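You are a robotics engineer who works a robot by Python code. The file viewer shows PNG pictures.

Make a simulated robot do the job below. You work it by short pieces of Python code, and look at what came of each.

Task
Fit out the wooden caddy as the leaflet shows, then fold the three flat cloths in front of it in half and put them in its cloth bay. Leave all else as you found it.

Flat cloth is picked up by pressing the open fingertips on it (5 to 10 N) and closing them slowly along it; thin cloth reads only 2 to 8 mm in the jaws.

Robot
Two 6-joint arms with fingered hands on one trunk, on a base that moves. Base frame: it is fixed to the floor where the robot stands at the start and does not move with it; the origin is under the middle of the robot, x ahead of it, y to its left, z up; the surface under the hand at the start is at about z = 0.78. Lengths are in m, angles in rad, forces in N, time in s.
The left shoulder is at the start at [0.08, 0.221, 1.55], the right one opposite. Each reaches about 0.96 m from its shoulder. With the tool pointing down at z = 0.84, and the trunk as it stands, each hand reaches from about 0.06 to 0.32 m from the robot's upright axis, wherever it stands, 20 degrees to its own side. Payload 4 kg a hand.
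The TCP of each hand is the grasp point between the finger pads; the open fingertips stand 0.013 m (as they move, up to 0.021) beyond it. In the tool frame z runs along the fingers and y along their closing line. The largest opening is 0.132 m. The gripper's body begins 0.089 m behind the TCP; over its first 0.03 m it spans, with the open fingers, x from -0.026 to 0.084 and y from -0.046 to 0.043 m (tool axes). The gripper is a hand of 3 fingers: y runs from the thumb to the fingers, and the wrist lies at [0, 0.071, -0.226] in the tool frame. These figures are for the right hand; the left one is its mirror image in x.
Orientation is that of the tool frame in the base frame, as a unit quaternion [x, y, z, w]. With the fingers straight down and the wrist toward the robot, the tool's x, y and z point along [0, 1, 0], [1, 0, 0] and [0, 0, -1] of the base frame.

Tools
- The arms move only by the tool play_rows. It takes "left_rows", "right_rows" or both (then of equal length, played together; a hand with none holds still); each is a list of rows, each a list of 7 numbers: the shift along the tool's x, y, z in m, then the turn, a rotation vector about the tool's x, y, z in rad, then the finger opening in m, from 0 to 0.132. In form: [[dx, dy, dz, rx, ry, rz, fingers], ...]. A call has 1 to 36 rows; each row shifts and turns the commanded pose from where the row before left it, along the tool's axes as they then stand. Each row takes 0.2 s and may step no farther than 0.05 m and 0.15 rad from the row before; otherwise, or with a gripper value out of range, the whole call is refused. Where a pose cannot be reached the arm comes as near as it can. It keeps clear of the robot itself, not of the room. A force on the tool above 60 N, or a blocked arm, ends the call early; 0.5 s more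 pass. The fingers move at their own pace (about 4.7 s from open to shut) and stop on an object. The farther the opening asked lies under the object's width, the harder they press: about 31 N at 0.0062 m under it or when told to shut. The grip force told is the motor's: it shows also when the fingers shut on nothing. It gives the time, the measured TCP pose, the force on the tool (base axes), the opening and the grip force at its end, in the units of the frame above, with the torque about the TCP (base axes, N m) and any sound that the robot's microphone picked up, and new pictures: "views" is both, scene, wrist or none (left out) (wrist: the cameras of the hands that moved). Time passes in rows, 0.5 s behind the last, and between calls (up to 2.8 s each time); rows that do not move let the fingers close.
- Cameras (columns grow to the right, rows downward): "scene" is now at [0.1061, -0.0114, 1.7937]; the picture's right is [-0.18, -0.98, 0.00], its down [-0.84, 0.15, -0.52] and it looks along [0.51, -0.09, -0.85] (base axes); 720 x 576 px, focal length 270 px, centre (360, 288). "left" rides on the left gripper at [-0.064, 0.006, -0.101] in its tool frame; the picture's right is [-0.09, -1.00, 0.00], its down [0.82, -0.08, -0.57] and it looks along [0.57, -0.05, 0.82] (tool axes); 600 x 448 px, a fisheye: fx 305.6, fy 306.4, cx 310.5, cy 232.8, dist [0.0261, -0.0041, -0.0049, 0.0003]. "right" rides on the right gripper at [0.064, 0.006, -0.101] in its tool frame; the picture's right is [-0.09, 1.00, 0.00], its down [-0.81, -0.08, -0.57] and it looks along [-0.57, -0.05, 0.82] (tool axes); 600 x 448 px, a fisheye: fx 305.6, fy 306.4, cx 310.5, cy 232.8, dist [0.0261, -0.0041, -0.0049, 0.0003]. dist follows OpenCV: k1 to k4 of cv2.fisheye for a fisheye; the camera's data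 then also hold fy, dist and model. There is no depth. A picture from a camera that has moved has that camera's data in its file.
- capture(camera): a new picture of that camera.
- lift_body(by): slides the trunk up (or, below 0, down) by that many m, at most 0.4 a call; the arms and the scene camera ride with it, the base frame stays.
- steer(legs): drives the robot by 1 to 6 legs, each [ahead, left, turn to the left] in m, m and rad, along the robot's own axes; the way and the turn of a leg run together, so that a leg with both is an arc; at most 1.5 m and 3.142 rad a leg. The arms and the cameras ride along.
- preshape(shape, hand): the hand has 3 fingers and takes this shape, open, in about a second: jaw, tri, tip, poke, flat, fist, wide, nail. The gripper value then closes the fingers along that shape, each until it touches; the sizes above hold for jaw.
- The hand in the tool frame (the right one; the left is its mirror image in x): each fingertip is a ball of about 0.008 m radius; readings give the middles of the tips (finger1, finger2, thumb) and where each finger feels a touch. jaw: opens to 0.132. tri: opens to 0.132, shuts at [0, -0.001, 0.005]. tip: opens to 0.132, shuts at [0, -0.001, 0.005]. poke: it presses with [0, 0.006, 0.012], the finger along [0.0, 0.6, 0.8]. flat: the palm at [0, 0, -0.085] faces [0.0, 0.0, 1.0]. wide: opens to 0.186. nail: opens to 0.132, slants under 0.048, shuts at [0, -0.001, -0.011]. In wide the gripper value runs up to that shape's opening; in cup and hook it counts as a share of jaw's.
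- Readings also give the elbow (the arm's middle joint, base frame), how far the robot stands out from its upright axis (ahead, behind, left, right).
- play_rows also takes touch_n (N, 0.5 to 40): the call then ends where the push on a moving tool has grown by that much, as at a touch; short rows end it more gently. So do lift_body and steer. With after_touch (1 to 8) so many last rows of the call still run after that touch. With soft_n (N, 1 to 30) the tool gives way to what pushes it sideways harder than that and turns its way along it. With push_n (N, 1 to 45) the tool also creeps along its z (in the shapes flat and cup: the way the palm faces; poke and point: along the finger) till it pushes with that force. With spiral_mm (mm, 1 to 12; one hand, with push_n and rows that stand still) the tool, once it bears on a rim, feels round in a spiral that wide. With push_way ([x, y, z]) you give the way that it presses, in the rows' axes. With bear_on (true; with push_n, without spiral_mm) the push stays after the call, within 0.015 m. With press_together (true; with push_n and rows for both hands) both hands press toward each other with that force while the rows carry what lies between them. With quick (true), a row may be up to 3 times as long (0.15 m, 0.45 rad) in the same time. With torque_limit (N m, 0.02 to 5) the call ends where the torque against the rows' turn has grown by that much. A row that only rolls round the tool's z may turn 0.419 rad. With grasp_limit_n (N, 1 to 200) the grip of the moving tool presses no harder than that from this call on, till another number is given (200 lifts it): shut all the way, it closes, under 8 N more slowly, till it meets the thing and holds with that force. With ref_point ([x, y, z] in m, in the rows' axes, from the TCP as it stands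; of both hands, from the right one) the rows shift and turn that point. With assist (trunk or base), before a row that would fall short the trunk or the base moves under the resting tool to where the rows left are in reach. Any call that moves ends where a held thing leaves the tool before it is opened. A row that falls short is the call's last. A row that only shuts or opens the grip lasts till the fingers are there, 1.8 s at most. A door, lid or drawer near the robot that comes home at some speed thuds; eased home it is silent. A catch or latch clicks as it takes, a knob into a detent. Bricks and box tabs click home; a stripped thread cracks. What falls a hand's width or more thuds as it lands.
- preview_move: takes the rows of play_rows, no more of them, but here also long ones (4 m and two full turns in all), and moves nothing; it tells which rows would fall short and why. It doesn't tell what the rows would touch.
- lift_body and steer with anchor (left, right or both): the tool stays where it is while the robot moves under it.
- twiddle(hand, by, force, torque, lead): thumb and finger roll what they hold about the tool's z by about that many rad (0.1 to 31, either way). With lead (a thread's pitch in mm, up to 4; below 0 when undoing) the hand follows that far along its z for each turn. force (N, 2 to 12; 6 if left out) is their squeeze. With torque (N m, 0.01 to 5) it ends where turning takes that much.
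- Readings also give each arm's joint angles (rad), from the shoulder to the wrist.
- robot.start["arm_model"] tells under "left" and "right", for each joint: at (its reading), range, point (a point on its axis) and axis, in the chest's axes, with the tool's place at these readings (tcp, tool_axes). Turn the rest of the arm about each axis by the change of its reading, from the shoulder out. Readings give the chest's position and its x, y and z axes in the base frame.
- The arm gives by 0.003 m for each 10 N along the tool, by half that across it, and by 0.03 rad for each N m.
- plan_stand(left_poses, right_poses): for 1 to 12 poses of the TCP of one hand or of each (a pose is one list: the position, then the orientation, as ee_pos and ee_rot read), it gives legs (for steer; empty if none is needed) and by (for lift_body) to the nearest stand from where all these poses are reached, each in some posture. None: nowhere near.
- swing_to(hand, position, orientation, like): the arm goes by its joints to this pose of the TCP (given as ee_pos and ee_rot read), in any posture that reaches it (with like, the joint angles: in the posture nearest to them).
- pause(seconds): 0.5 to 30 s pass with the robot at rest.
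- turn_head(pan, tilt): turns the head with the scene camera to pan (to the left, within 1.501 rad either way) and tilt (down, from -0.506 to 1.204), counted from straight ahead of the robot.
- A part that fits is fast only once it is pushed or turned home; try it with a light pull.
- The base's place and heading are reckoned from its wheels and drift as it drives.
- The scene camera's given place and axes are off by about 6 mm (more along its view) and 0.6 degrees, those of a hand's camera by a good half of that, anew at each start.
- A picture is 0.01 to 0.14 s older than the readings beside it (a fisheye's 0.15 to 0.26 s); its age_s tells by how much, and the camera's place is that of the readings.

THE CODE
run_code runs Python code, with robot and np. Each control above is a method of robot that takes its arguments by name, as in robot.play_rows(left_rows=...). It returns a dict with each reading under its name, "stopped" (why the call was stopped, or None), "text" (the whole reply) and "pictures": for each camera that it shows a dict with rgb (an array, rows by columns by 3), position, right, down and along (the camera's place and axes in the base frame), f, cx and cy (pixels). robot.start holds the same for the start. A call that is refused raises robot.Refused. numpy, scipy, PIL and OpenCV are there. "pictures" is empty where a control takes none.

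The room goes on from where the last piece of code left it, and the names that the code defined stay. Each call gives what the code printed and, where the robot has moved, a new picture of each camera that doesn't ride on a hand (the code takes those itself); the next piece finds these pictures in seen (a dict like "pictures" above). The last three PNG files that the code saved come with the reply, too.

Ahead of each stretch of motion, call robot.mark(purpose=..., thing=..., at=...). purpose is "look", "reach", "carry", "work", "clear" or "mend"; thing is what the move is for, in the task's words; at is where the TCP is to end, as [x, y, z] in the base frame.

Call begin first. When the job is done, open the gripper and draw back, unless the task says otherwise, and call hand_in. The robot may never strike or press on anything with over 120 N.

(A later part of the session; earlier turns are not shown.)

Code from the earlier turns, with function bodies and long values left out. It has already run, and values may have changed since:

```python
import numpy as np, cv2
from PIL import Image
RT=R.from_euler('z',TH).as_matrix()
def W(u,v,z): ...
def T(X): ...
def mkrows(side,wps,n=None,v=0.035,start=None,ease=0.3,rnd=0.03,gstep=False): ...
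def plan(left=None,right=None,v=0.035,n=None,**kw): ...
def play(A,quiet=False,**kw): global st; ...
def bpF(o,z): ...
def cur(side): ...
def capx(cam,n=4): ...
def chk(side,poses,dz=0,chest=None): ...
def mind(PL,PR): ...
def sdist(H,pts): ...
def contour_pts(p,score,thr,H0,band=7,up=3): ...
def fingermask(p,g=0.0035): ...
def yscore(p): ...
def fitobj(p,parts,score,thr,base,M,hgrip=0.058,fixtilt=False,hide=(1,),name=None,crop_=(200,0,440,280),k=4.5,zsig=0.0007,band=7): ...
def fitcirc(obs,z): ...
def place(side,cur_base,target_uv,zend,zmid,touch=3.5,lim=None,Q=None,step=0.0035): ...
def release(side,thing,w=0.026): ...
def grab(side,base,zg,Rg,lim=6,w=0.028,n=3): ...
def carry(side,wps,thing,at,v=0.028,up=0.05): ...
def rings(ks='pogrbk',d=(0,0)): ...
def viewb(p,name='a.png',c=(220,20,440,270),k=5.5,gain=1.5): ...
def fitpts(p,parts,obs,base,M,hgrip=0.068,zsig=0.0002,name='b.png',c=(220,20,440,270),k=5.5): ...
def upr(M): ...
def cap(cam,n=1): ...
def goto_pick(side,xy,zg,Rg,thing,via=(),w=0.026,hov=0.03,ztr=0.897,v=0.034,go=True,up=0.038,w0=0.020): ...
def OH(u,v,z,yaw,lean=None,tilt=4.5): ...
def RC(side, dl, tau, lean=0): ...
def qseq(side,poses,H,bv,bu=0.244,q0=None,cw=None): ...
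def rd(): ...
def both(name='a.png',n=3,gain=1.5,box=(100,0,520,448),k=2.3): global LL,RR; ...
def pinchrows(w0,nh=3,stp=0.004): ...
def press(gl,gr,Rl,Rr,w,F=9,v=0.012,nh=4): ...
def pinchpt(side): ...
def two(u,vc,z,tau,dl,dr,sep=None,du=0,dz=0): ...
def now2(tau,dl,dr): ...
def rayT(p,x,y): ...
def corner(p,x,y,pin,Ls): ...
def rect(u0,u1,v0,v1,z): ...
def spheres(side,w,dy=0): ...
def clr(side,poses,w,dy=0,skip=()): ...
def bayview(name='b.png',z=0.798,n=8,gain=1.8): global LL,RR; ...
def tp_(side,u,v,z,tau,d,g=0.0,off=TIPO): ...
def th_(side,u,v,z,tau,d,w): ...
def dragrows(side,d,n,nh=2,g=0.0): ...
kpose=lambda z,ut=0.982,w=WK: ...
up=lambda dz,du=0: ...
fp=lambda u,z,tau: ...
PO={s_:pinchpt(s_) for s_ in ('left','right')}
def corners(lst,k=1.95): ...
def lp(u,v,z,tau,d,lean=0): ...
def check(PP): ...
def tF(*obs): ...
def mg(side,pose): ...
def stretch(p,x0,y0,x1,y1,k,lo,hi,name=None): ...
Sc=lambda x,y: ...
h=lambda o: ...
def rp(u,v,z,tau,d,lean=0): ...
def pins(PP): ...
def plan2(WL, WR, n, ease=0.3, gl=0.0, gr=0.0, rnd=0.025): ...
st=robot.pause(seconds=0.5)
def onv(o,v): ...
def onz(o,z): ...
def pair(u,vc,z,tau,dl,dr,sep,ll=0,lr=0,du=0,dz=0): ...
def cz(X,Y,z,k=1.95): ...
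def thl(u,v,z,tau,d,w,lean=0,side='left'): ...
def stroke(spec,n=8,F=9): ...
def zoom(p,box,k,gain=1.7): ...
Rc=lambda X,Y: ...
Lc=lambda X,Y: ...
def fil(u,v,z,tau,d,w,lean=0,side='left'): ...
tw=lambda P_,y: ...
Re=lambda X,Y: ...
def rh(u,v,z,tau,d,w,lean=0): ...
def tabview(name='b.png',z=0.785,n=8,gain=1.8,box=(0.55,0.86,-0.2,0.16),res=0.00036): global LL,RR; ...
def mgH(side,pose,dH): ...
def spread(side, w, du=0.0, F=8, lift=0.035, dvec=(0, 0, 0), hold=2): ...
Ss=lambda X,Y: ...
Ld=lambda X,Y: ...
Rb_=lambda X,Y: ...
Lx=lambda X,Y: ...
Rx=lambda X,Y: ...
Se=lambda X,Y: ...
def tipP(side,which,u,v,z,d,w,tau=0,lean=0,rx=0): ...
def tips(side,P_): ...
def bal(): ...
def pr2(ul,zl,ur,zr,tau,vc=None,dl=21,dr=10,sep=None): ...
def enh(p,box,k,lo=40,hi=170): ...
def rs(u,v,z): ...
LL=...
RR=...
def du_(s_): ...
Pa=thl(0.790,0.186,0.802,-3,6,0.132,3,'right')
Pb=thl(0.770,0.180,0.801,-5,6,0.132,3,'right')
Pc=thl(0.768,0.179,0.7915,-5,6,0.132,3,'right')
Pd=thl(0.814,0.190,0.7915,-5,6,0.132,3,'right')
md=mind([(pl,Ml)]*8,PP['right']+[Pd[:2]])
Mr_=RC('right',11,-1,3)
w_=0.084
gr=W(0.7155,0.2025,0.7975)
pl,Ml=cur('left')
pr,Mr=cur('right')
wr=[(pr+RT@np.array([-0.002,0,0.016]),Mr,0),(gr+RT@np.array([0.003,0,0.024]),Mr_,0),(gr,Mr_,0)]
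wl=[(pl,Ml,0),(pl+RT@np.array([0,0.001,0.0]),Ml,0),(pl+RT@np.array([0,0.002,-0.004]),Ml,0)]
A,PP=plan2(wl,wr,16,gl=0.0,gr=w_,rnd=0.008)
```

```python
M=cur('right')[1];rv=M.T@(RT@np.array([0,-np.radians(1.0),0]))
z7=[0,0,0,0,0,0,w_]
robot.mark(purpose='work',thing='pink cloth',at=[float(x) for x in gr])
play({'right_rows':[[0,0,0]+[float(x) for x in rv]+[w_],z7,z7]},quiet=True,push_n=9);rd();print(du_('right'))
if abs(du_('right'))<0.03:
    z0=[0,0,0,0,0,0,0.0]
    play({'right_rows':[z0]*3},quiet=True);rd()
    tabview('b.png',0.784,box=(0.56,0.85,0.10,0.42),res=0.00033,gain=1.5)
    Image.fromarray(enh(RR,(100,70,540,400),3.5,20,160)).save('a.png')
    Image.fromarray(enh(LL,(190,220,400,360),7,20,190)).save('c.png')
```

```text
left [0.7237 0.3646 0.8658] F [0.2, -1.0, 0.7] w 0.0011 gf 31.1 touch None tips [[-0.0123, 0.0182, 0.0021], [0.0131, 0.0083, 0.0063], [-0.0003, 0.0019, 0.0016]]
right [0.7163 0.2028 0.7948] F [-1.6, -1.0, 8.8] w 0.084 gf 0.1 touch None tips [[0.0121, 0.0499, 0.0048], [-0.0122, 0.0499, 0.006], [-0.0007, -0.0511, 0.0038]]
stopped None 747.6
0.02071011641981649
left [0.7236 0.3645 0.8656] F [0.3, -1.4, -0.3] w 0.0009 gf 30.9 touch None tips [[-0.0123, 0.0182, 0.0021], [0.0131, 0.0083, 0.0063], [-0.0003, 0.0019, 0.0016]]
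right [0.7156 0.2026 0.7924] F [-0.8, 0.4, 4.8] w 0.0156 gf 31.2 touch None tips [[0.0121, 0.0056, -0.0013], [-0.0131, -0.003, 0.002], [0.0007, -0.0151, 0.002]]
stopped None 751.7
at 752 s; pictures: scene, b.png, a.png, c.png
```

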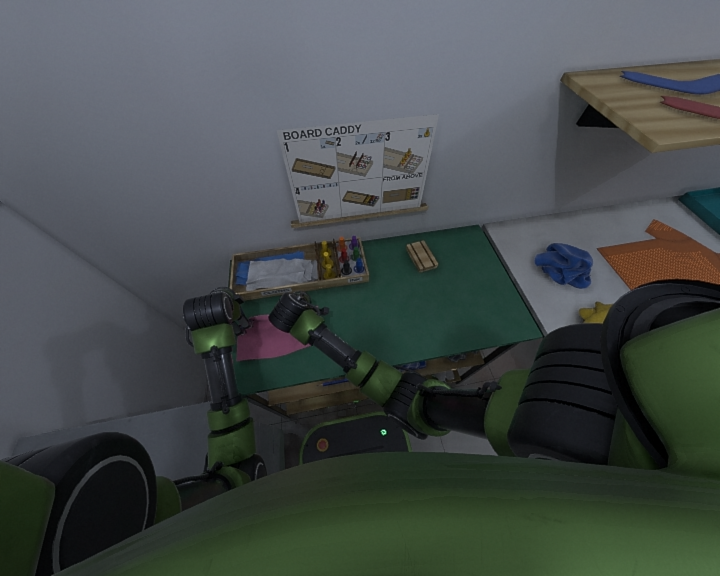

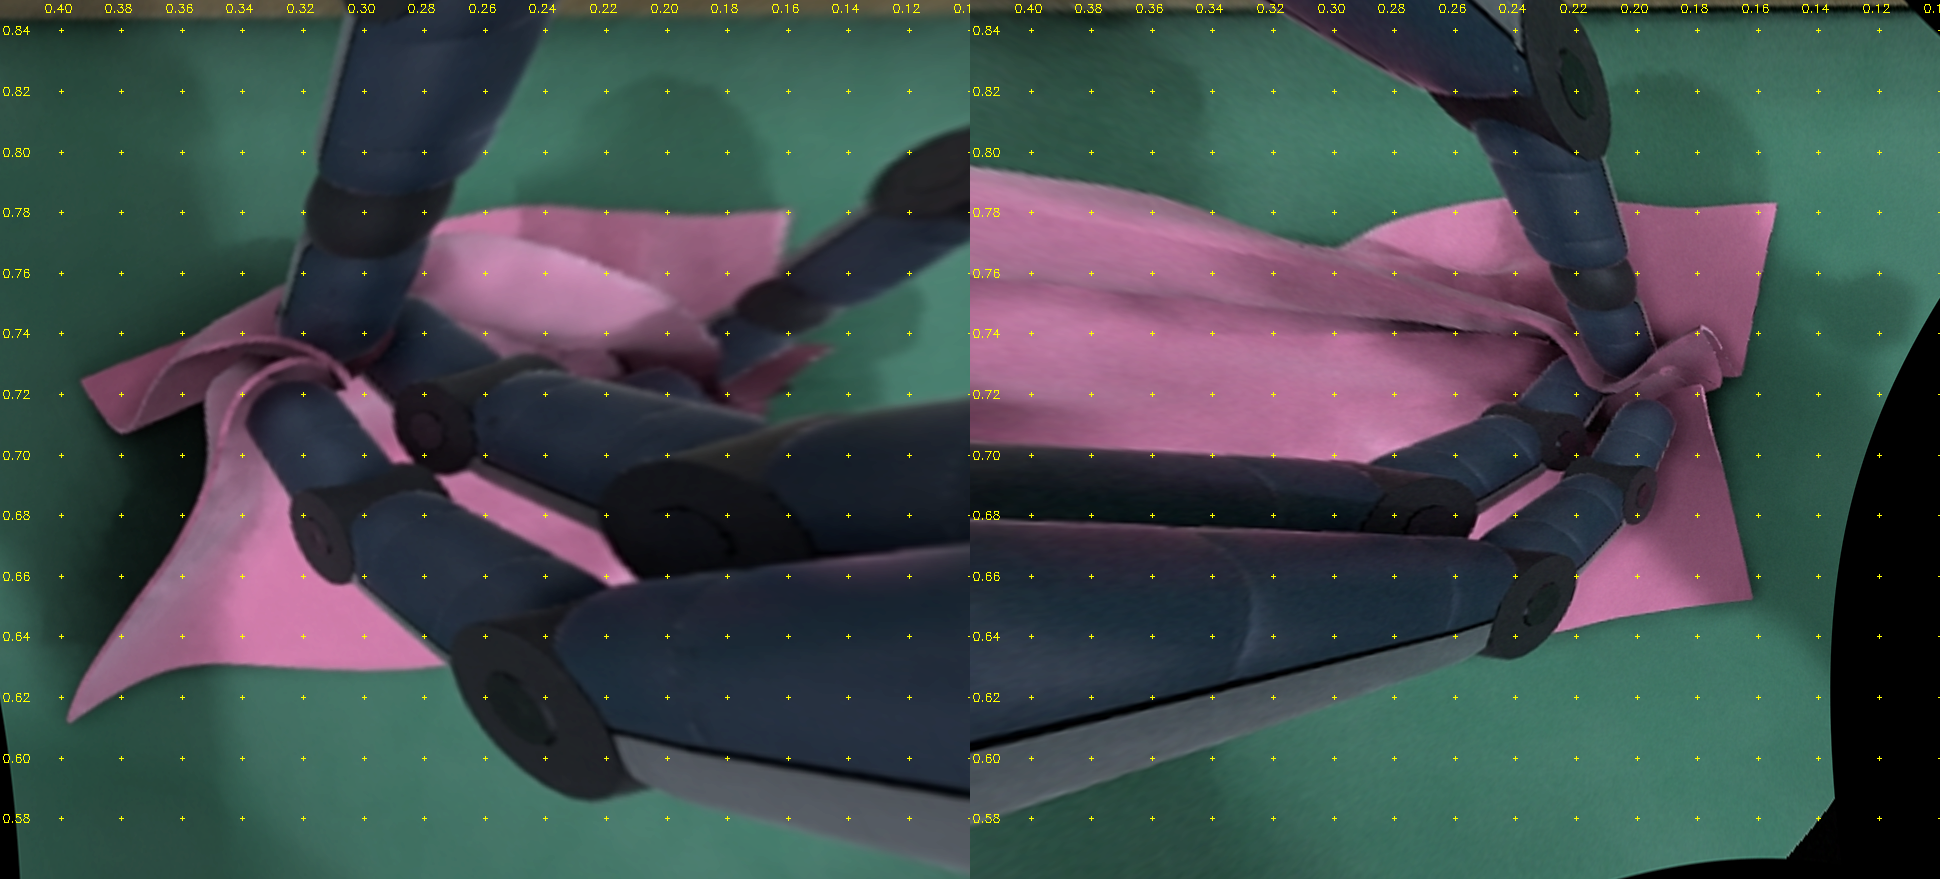

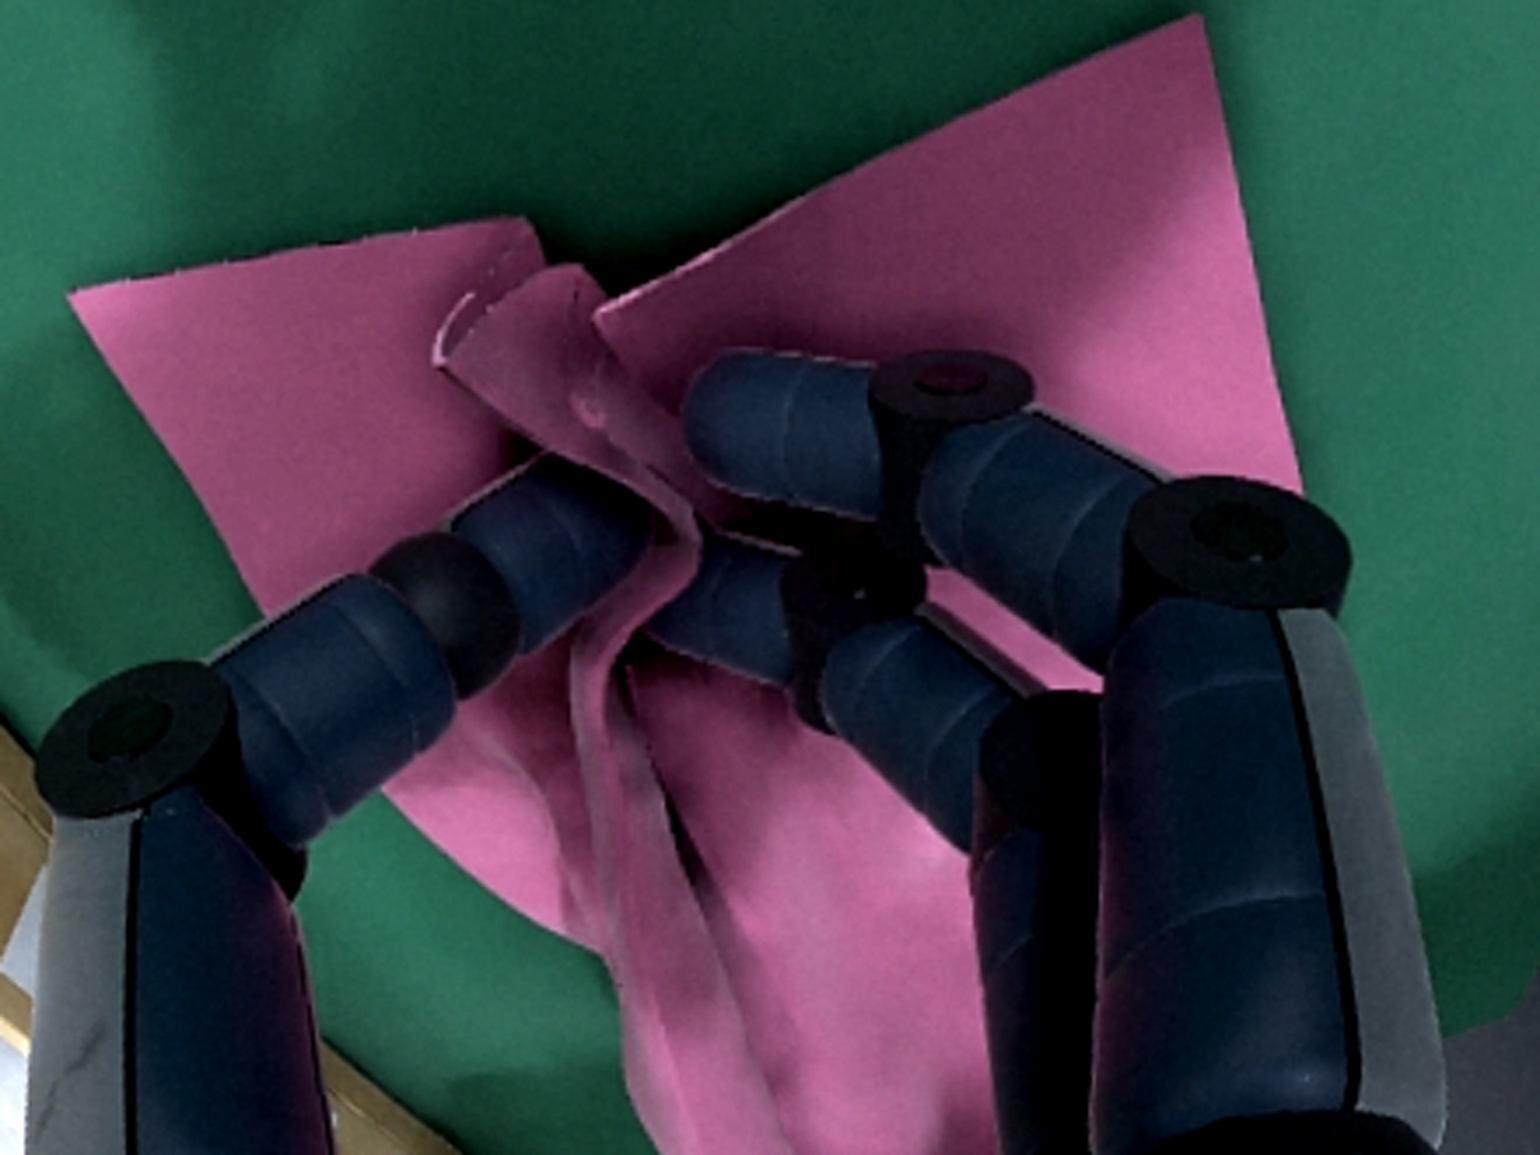

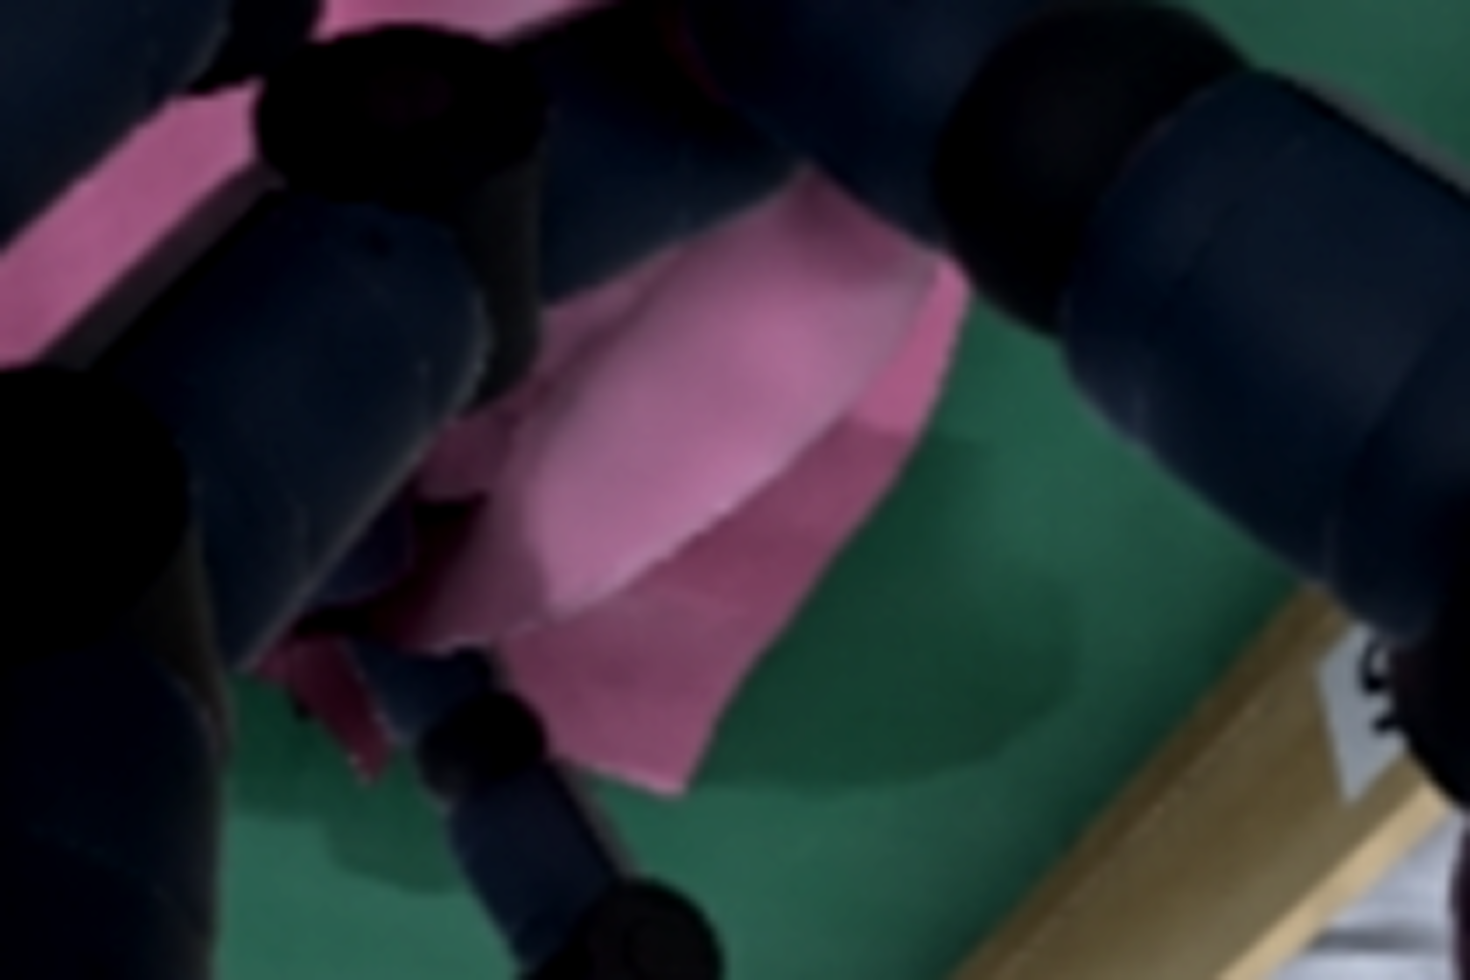

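```python
PO['right']=0.5*(np.array(st['right_fingertips'][0])+np.array(st['right_fingertips'][2]))
pl,Ml=cur('left');pr,Mr=cur('right')
a=T(pl+Ml@PO['left']);b=T(pr+Mr@PO['right']);print(a.round(4),b.round(4),np.linalg.norm(a-b))
SEP=0.174;VC=0.286
ws=[(lp(0.714,0.368,0.875,3,17,3),rp(0.72,0.196,0.835,2,11,3)),pair(0.73,0.284,0.912,9,18,10,SEP,3,3,dz=0.028),pair(0.78,0.285,0.95,16,19,10,SEP,3,3,dz=0.028),pair(0.86,VC,0.95,21,19,10,SEP,3,3,dz=0.028),pair(0.955,VC,0.928,28,19,10,SEP,3,3,dz=0.028)]
A,PP=plan2([w[0] for w in ws],[w[1] for w in ws],32,rnd=0.035);check(PP)
d=[np.linalg.norm((l[0]+l[1]@PO['left'])-(r[0]+r[1]@PO['right'])) for l,r in zip(PP['left'],PP['right'])];print(np.round(d,3))
print(clr('left',PP['left'],0.0),clr('right',PP['right'],0.0))
tx=robot.preview_move(**A)['text'];print(tx[:40])
if tx.startswith('every') and max(d)<0.188 and mind(PP['left'],PP['right']).min()>=0.14:
    robot.mark(purpose='carry',thing='pink cloth',at=[float(x) for x in ws[-1][1][0]])
    play(A,quiet=True);rd()
    both('a.png',n=5,gain=1.6,box=(100,0,520,448),k=2.3)
    p=capx('scene',6);Image.fromarray(zoom(p,(210,200,400,330),7,2.0)).save('b.png')
```

```text
[0.7119 0.3672 0.863 ] [0.7191 0.1955 0.7917] 0.18608116253818113
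left [0.08 0.08 0.08 0.08 0.08 0.08 0.08 0.08 0.08 0.08 0.09 0.09 0.1  0.11 0.11 0.12 0.13 0.13 0.14 0.15 0.15 0.16 0.17 0.17 0.18 0.19 0.2  0.2  0.21 0.21 0.22 0.22] dq 0.04 [ 0.06  0.31  0.    1.69 -0.15 -0.83 -2.78]
right [0.67 0.66 0.65 0.64 0.63 0.61 0.6  0.59 0.58 0.57 0.57 0.58 0.59 0.61 0.63 0.65 0.68 0.71 0.74 0.75 0.76 0.77 0.78 0.8  0.82 0.84 0.86 0.87 0.89 0.9  0.91 0.92] dq 0.04 [-0.61  0.52  0.    1.26 -0.86 -0.9  -2.08]
arms [0.16 0.16 0.16 0.16 0.16 0.16 0.16 0.16 0.15 0.15 0.15 0.15 0.15 0.15 0.15 0.15 0.15 0.15 0.15 0.15 0.15 0.15 0.15 0.16 0.16 0.16 0.16 0.16 0.16 0.16 0.16 0.16]
[0.185 0.184 0.183 0.181 0.179 0.178 0.177 0.176 0.176 0.176 0.176 0.176 0.176 0.176 0.176 0.176 0.176 0.176 0.176 0.176 0.176 0.176 0.176 0.176 0.176 0.176 0.176 0.176
 0.176 0.176 0.176 0.176]
[('wall', (0.048, 31)), ('table', (0.0706, 0)), ('front', (0.1066, 0))] [('table', (0.0003, 0)), ('ledge', (0.0376, 31)), ('leaf', (0.0396, 31))]
every row is in reach
left fingertips at
left [0.9651 0.3711 0.9489] F [-0.3, -0.3, -2.1] w 0.0 gf 31.1 touch None tips [[-0.0123, 0.0182, 0.0021], [0.0114, 0.0082, 0.0071], [-0.0003, 0.0019, 0.0016]]
right [0.9515 0.2062 0.912 ] F [-1.2, -0.7, 2.0] w 0.0112 gf 31.2 touch None tips [[0.012, 0.0023, -0.0005], [-0.0123, -0.0022, 0.003], [-0.0002, -0.0126, 0.0014]]
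stopped None 758.7
at 759 s; pictures: scene, a.png, b.png
```

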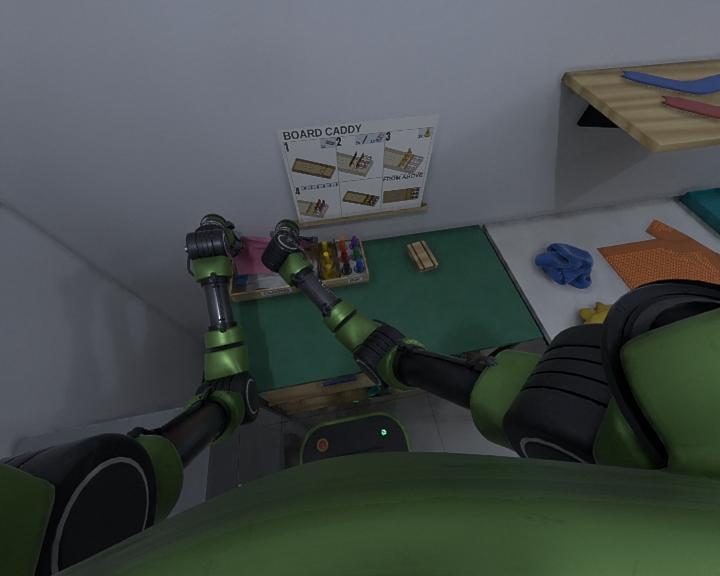

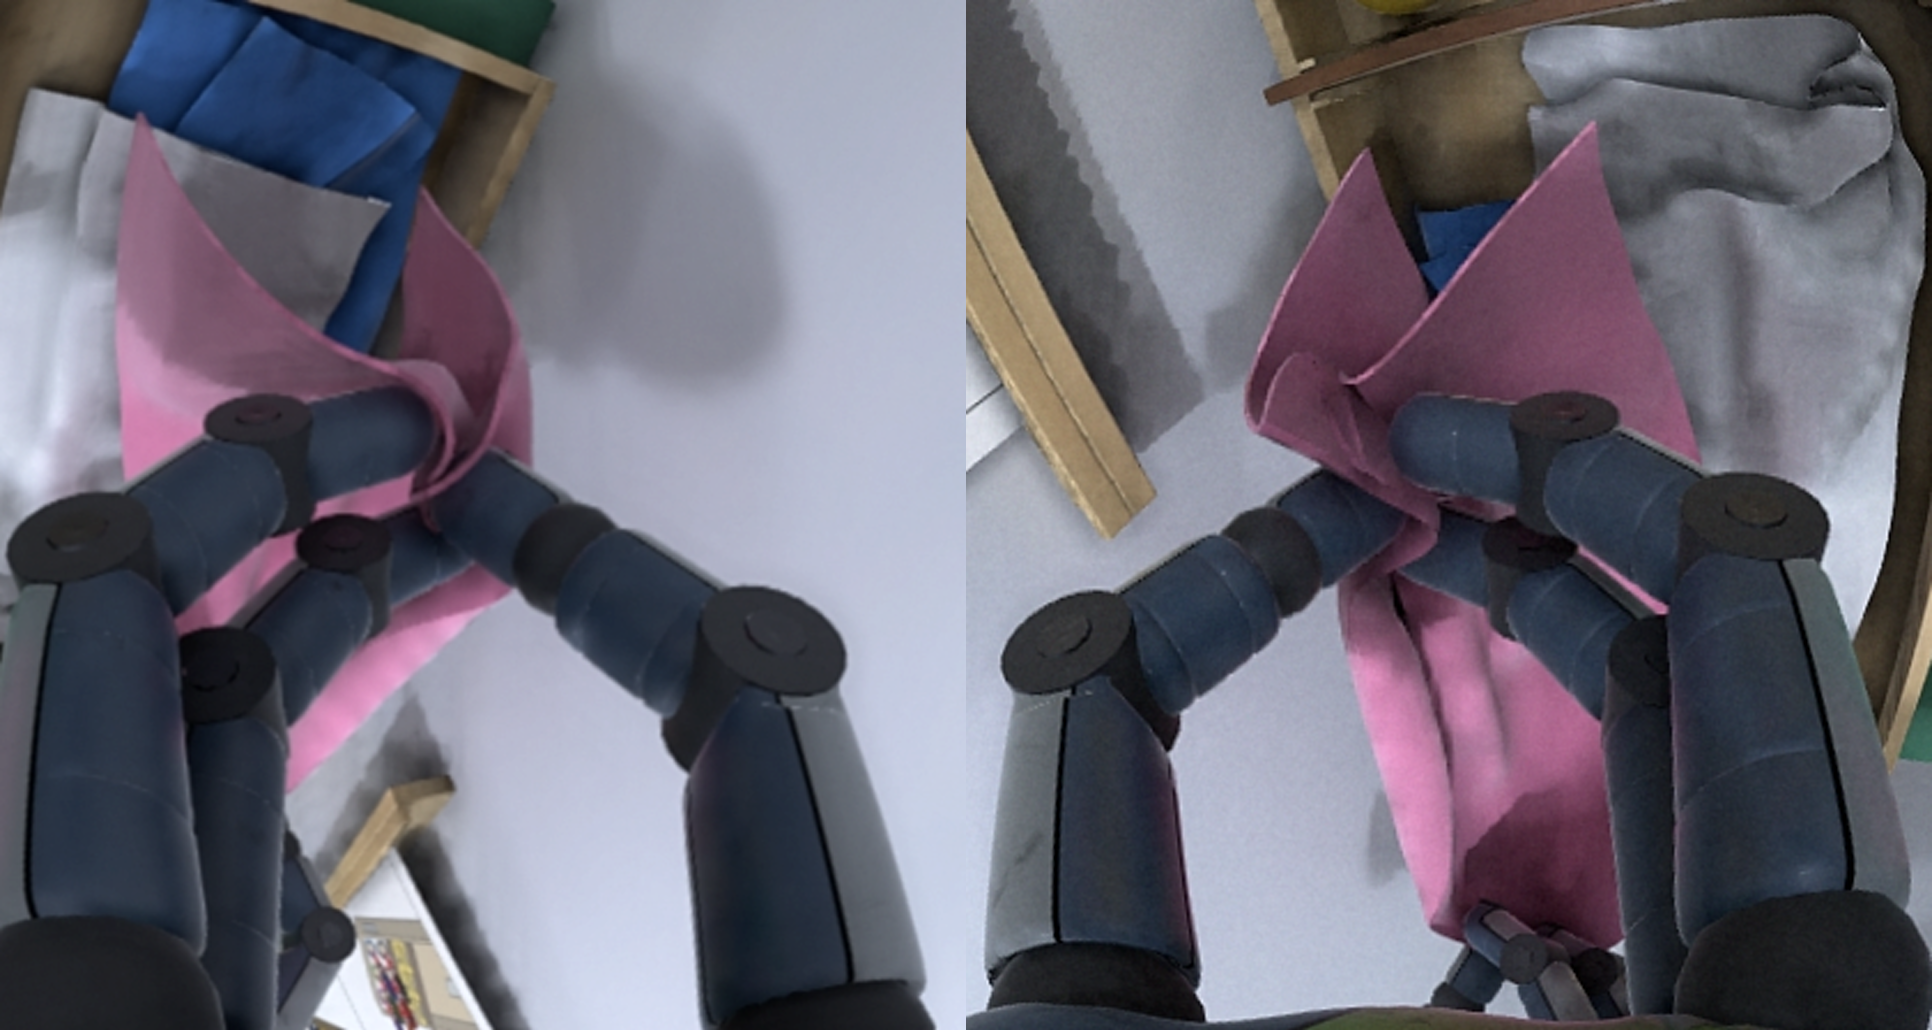

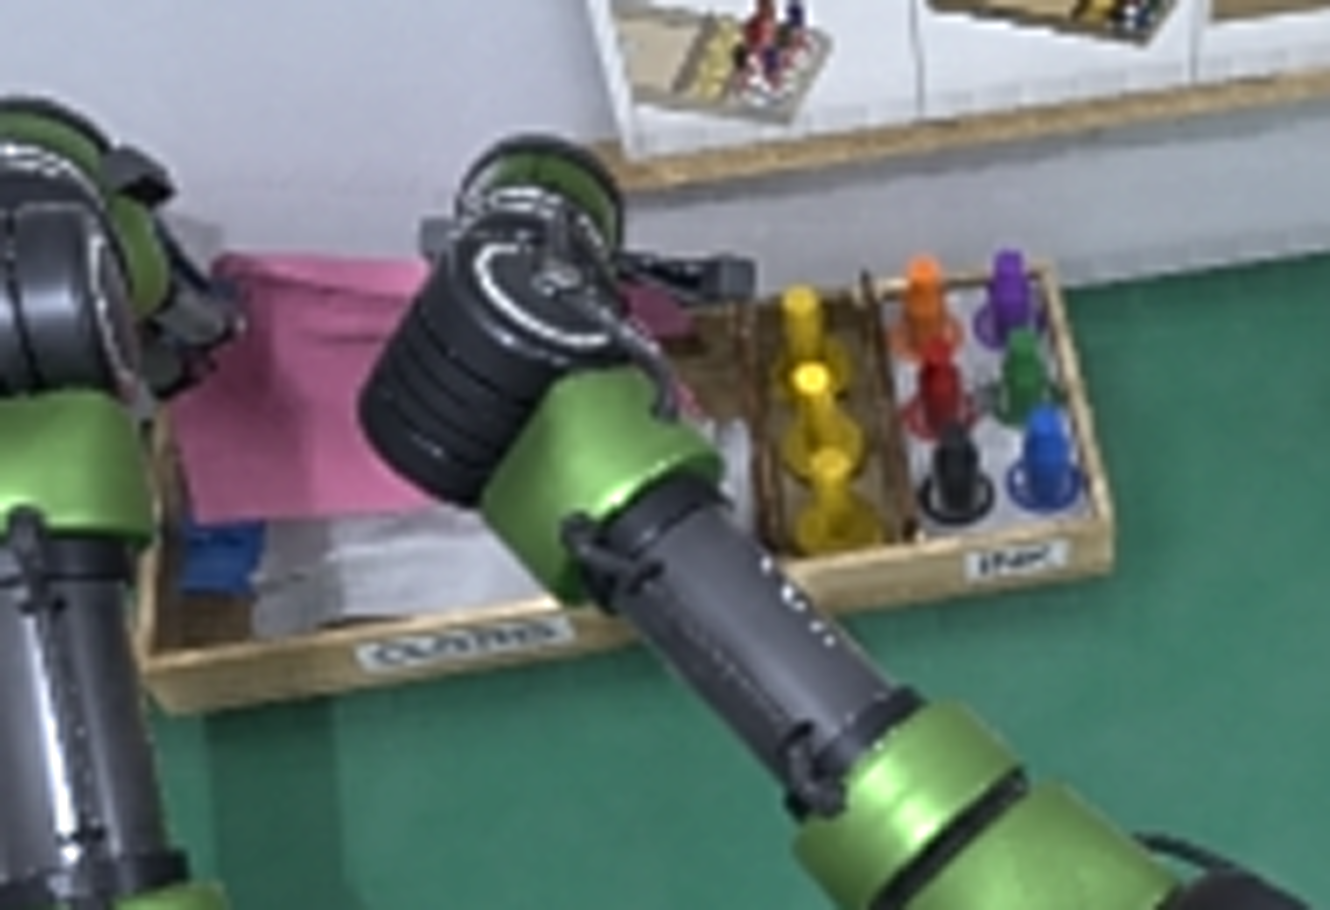

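```python
print('near L',tF((p,237.6,274.2),(LL,160.5,48.7)));print('near R',tF((p,310.6,260.2),(RR,372.2,52.6)));print('far R',tF((p,307.8,246.6),(RR,273.9,64.8)))
print('far L',[bpF((LL,283.9,81.3),z).round(3) for z in (0.835,0.85,0.865)])
print('near edge',[bpF((p,210+x/7-0.5,200+y/7-0.5),z).round(3) for (x,y) in ((300,517),(400,513),(460,505)) for z in (0.84,0.855)])
for s_ in ('left','right'):
    q=cur(s_);print(T(q[0]+q[1]@PO[s_]).round(3))
```

```text
near L (array([0.905, 0.4  , 0.857]), [0.0004, 0.0004], 1.309)
near R (array([0.939, 0.16 , 0.836]), [0.0002, 0.0002], 1.267)
far R (array([0.994, 0.16 , 0.844]), [0.0049, 0.0049], 1.314)
far L [array([0.989, 0.392, 0.835]), array([0.982, 0.395, 0.85 ]), array([0.974, 0.399, 0.865])]
near edge [array([0.913, 0.358, 0.84 ]), array([0.902, 0.353, 0.855]), array([0.907, 0.311, 0.84 ]), array([0.896, 0.306, 0.855]), array([0.907, 0.282, 0.84 ]), array([0.896, 0.278, 0.855])]
[0.955 0.373 0.942]
[0.955 0.199 0.913]
at 759 s; pictures: none, as the robot has not moved
```

```python
def pr3(ul,zl,tl,ur,zr,tr,vl=0.373,vr=0.2,dl=19,dr=10): return lp(ul,vl,zl,tl,dl,3),rp(ur,vr,zr,tr,dr,3)
for tl in (4,7,10,14):
    a,b=pr3(0.97,0.843,tl,0.938,0.838,tl-4,vr=0.201)
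    print(tl,'L',T(a[0]).round(3),clr('left',[a[:2]],0.0)[:2],clr('left',[a[:2]],0.05)[:2],chk('left',[a[:2]])[0],'\n   R',clr('right',[b[:2]],0.0)[:2],clr('right',[b[:2]],0.07)[:2],chk('right',[b[:2]])[0],mind([a[:2]],[b[:2]]))
ws=[pr3(0.86,0.948,18,0.86,0.92,16),pr3(0.80,0.94,10,0.795,0.912,8),pr3(0.79,0.912,7,0.785,0.885,5),pr3(0.85,0.895,7,0.838,0.872,5),pr3(0.905,0.87,7,0.885,0.858,4),pr3(0.95,0.85,9,0.922,0.843,4),pr3(0.968,0.845,10,0.938,0.839,4,vr=0.201)]
A,PP=plan2([w[0] for w in ws],[w[1] for w in ws],36,rnd=0.018,ease=0.2);check(PP)
d=[np.linalg.norm((l[0]+l[1]@PO['left'])-(r[0]+r[1]@PO['right'])) for l,r in zip(PP['left'],PP['right'])];print(np.round(d,3))
print(clr('left',PP['left'],0.0),clr('right',PP['right'],0.0))
print(robot.preview_move(**A)['text'][:40])
```

```text
4 L [0.982 0.371 0.846] [('wall', (0.0072, 0)), ('back', (0.0177, 0))] [('wall', (-0.0069, 0)), ('back', (0.0081, 0))] [0.2] 
   R [('ledge', (0.0292, 0)), ('floor', (0.0311, 0))] [('front', (0.0199, 0)), ('back', (0.0236, 0))] [0.59] [0.15]
7 L [0.982 0.371 0.846] [('wall', (0.01, 0)), ('back', (0.0183, 0))] [('wall', (-0.004, 0)), ('back', (0.0104, 0))] [0.21] 
   R [('floor', (0.0303, 0)), ('ledge', (0.0314, 0))] [('front', (0.0182, 0)), ('back', (0.0253, 0))] [0.65] [0.15]
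10 L [0.981 0.371 0.847] [('wall', (0.013, 0)), ('back', (0.019, 0))] [('wall', (-0.001, 0)), ('back', (0.0128, 0))] [0.21] 
   R [('floor', (0.0296, 0)), ('ledge', (0.034, 0))] [('front', (0.0152, 0)), ('ledge', (0.0248, 0))] [0.71] [0.15]
14 L [0.981 0.371 0.848] [('wall', (0.0171, 0)), ('back', (0.0199, 0))] [('wall', (0.0034, 0)), ('back', (0.0158, 0))] [0.23] 
   R [('floor', (0.0286, 0)), ('ledge', (0.038, 0))] [('front', (0.0114, 0)), ('floor', (0.0226, 0))] [0.77] [0.15]
left [0.21 0.21 0.21 0.2  0.19 0.18 0.18 0.17 0.16 0.15 0.15 0.14 0.13 0.13 0.12 0.12 0.12 0.12 0.12 0.12 0.13 0.13 0.14 0.14 0.15 0.15 0.16 0.17 0.17 0.18 0.19 0.2  0.2
 0.21 0.21 0.21] dq 0.05 [ 0.05  0.48  0.    1.27 -0.16 -0.89 -2.79]
right [0.92 0.91 0.89 0.87 0.84 0.82 0.79 0.77 0.75 0.74 0.73 0.72 0.69 0.66 0.63 0.61 0.61 0.62 0.63 0.66 0.68 0.7  0.71 0.71 0.71 0.71 0.71 0.72 0.72 0.73 0.74 0.74 0.75
 0.73 0.7  0.69] dq 0.05 [-0.55  0.71  0.    0.89 -0.53 -1.   -2.24]
arms [0.16 0.16 0.16 0.16 0.16 0.16 0.16 0.16 0.16 0.15 0.15 0.15 0.15 0.15 0.15 0.15 0.15 0.15 0.15 0.15 0.15 0.15 0.15 0.15 0.15 0.15 0.15 0.15 0.15 0.15 0.15 0.15 0.15
 0.15 0.15 0.15]
[0.177 0.176 0.176 0.176 0.176 0.176 0.176 0.176 0.175 0.175 0.175 0.175 0.175 0.175 0.175 0.175 0.175 0.175 0.175 0.175 0.175 0.175 0.175 0.175 0.175 0.175 0.175 0.175
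 0.175 0.175 0.175 0.175 0.175 0.175 0.175 0.175]
[('wall', (0.015, 35)), ('back', (0.0218, 35)), ('floor', (0.0394, 35))] [('front', (0.0201, 26)), ('floor', (0.0311, 35)), ('ledge', (0.0319, 35))]
every row is in reach
left fingertips at
at 759 s; pictures: scene
```

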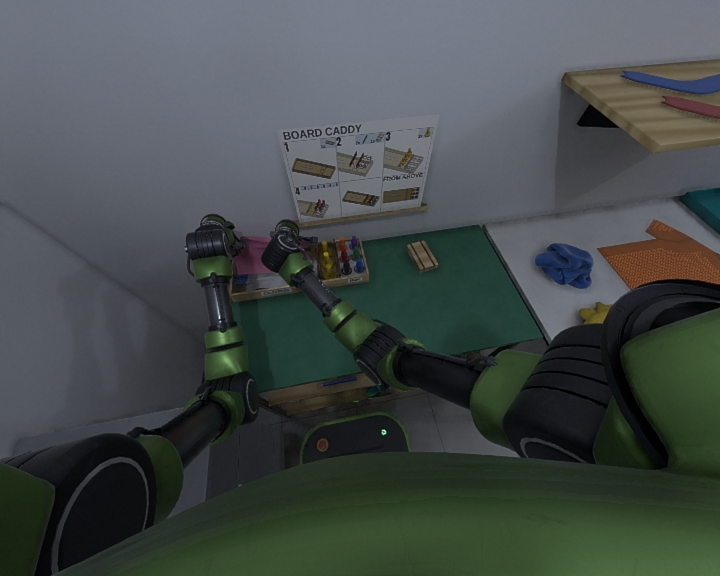

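```python
ws[-2]=pr3(0.945,0.852,9,0.92,0.844,4);ws[-1]=pr3(0.964,0.845,10,0.938,0.839,4,vr=0.201)
A,PP=plan2([w[0] for w in ws],[w[1] for w in ws],36,rnd=0.018,ease=0.2)
print(clr('left',PP['left'],0.0),clr('right',PP['right'],0.0),mind(PP['left'],PP['right']).min())
robot.mark(purpose='carry',thing='pink cloth',at=[float(x) for x in ws[-1][1][0]])
play(A,quiet=True);rd()
both('a.png',n=5,gain=1.7,box=(100,0,600,448),k=1.95)
bayview('b.png',0.815)
p=capx('scene',6);Image.fromarray(zoom(p,(210,200,400,330),7,2.0)).save('c.png')
```

```text
[('wall', (0.019, 35)), ('back', (0.025, 35)), ('floor', (0.0394, 35))] [('front', (0.02, 27)), ('floor', (0.0311, 35)), ('ledge', (0.0319, 35))] 0.15
left [0.9756 0.3714 0.8488] F [-0.1, -0.8, 0.0] w 0.0 gf 31.3 touch None tips [[-0.0123, 0.0182, 0.0021], [0.0114, 0.0082, 0.0071], [-0.0003, 0.0019, 0.0016]]
right [0.9351 0.2077 0.8393] F [-0.6, -0.5, 1.0] w 0.0112 gf 31.5 touch None tips [[0.012, 0.0023, -0.0005], [-0.0123, -0.0022, 0.003], [-0.0002, -0.0126, 0.0014]]
stopped None 766.6
at 767 s; pictures: scene, a.png, b.png, c.png
```

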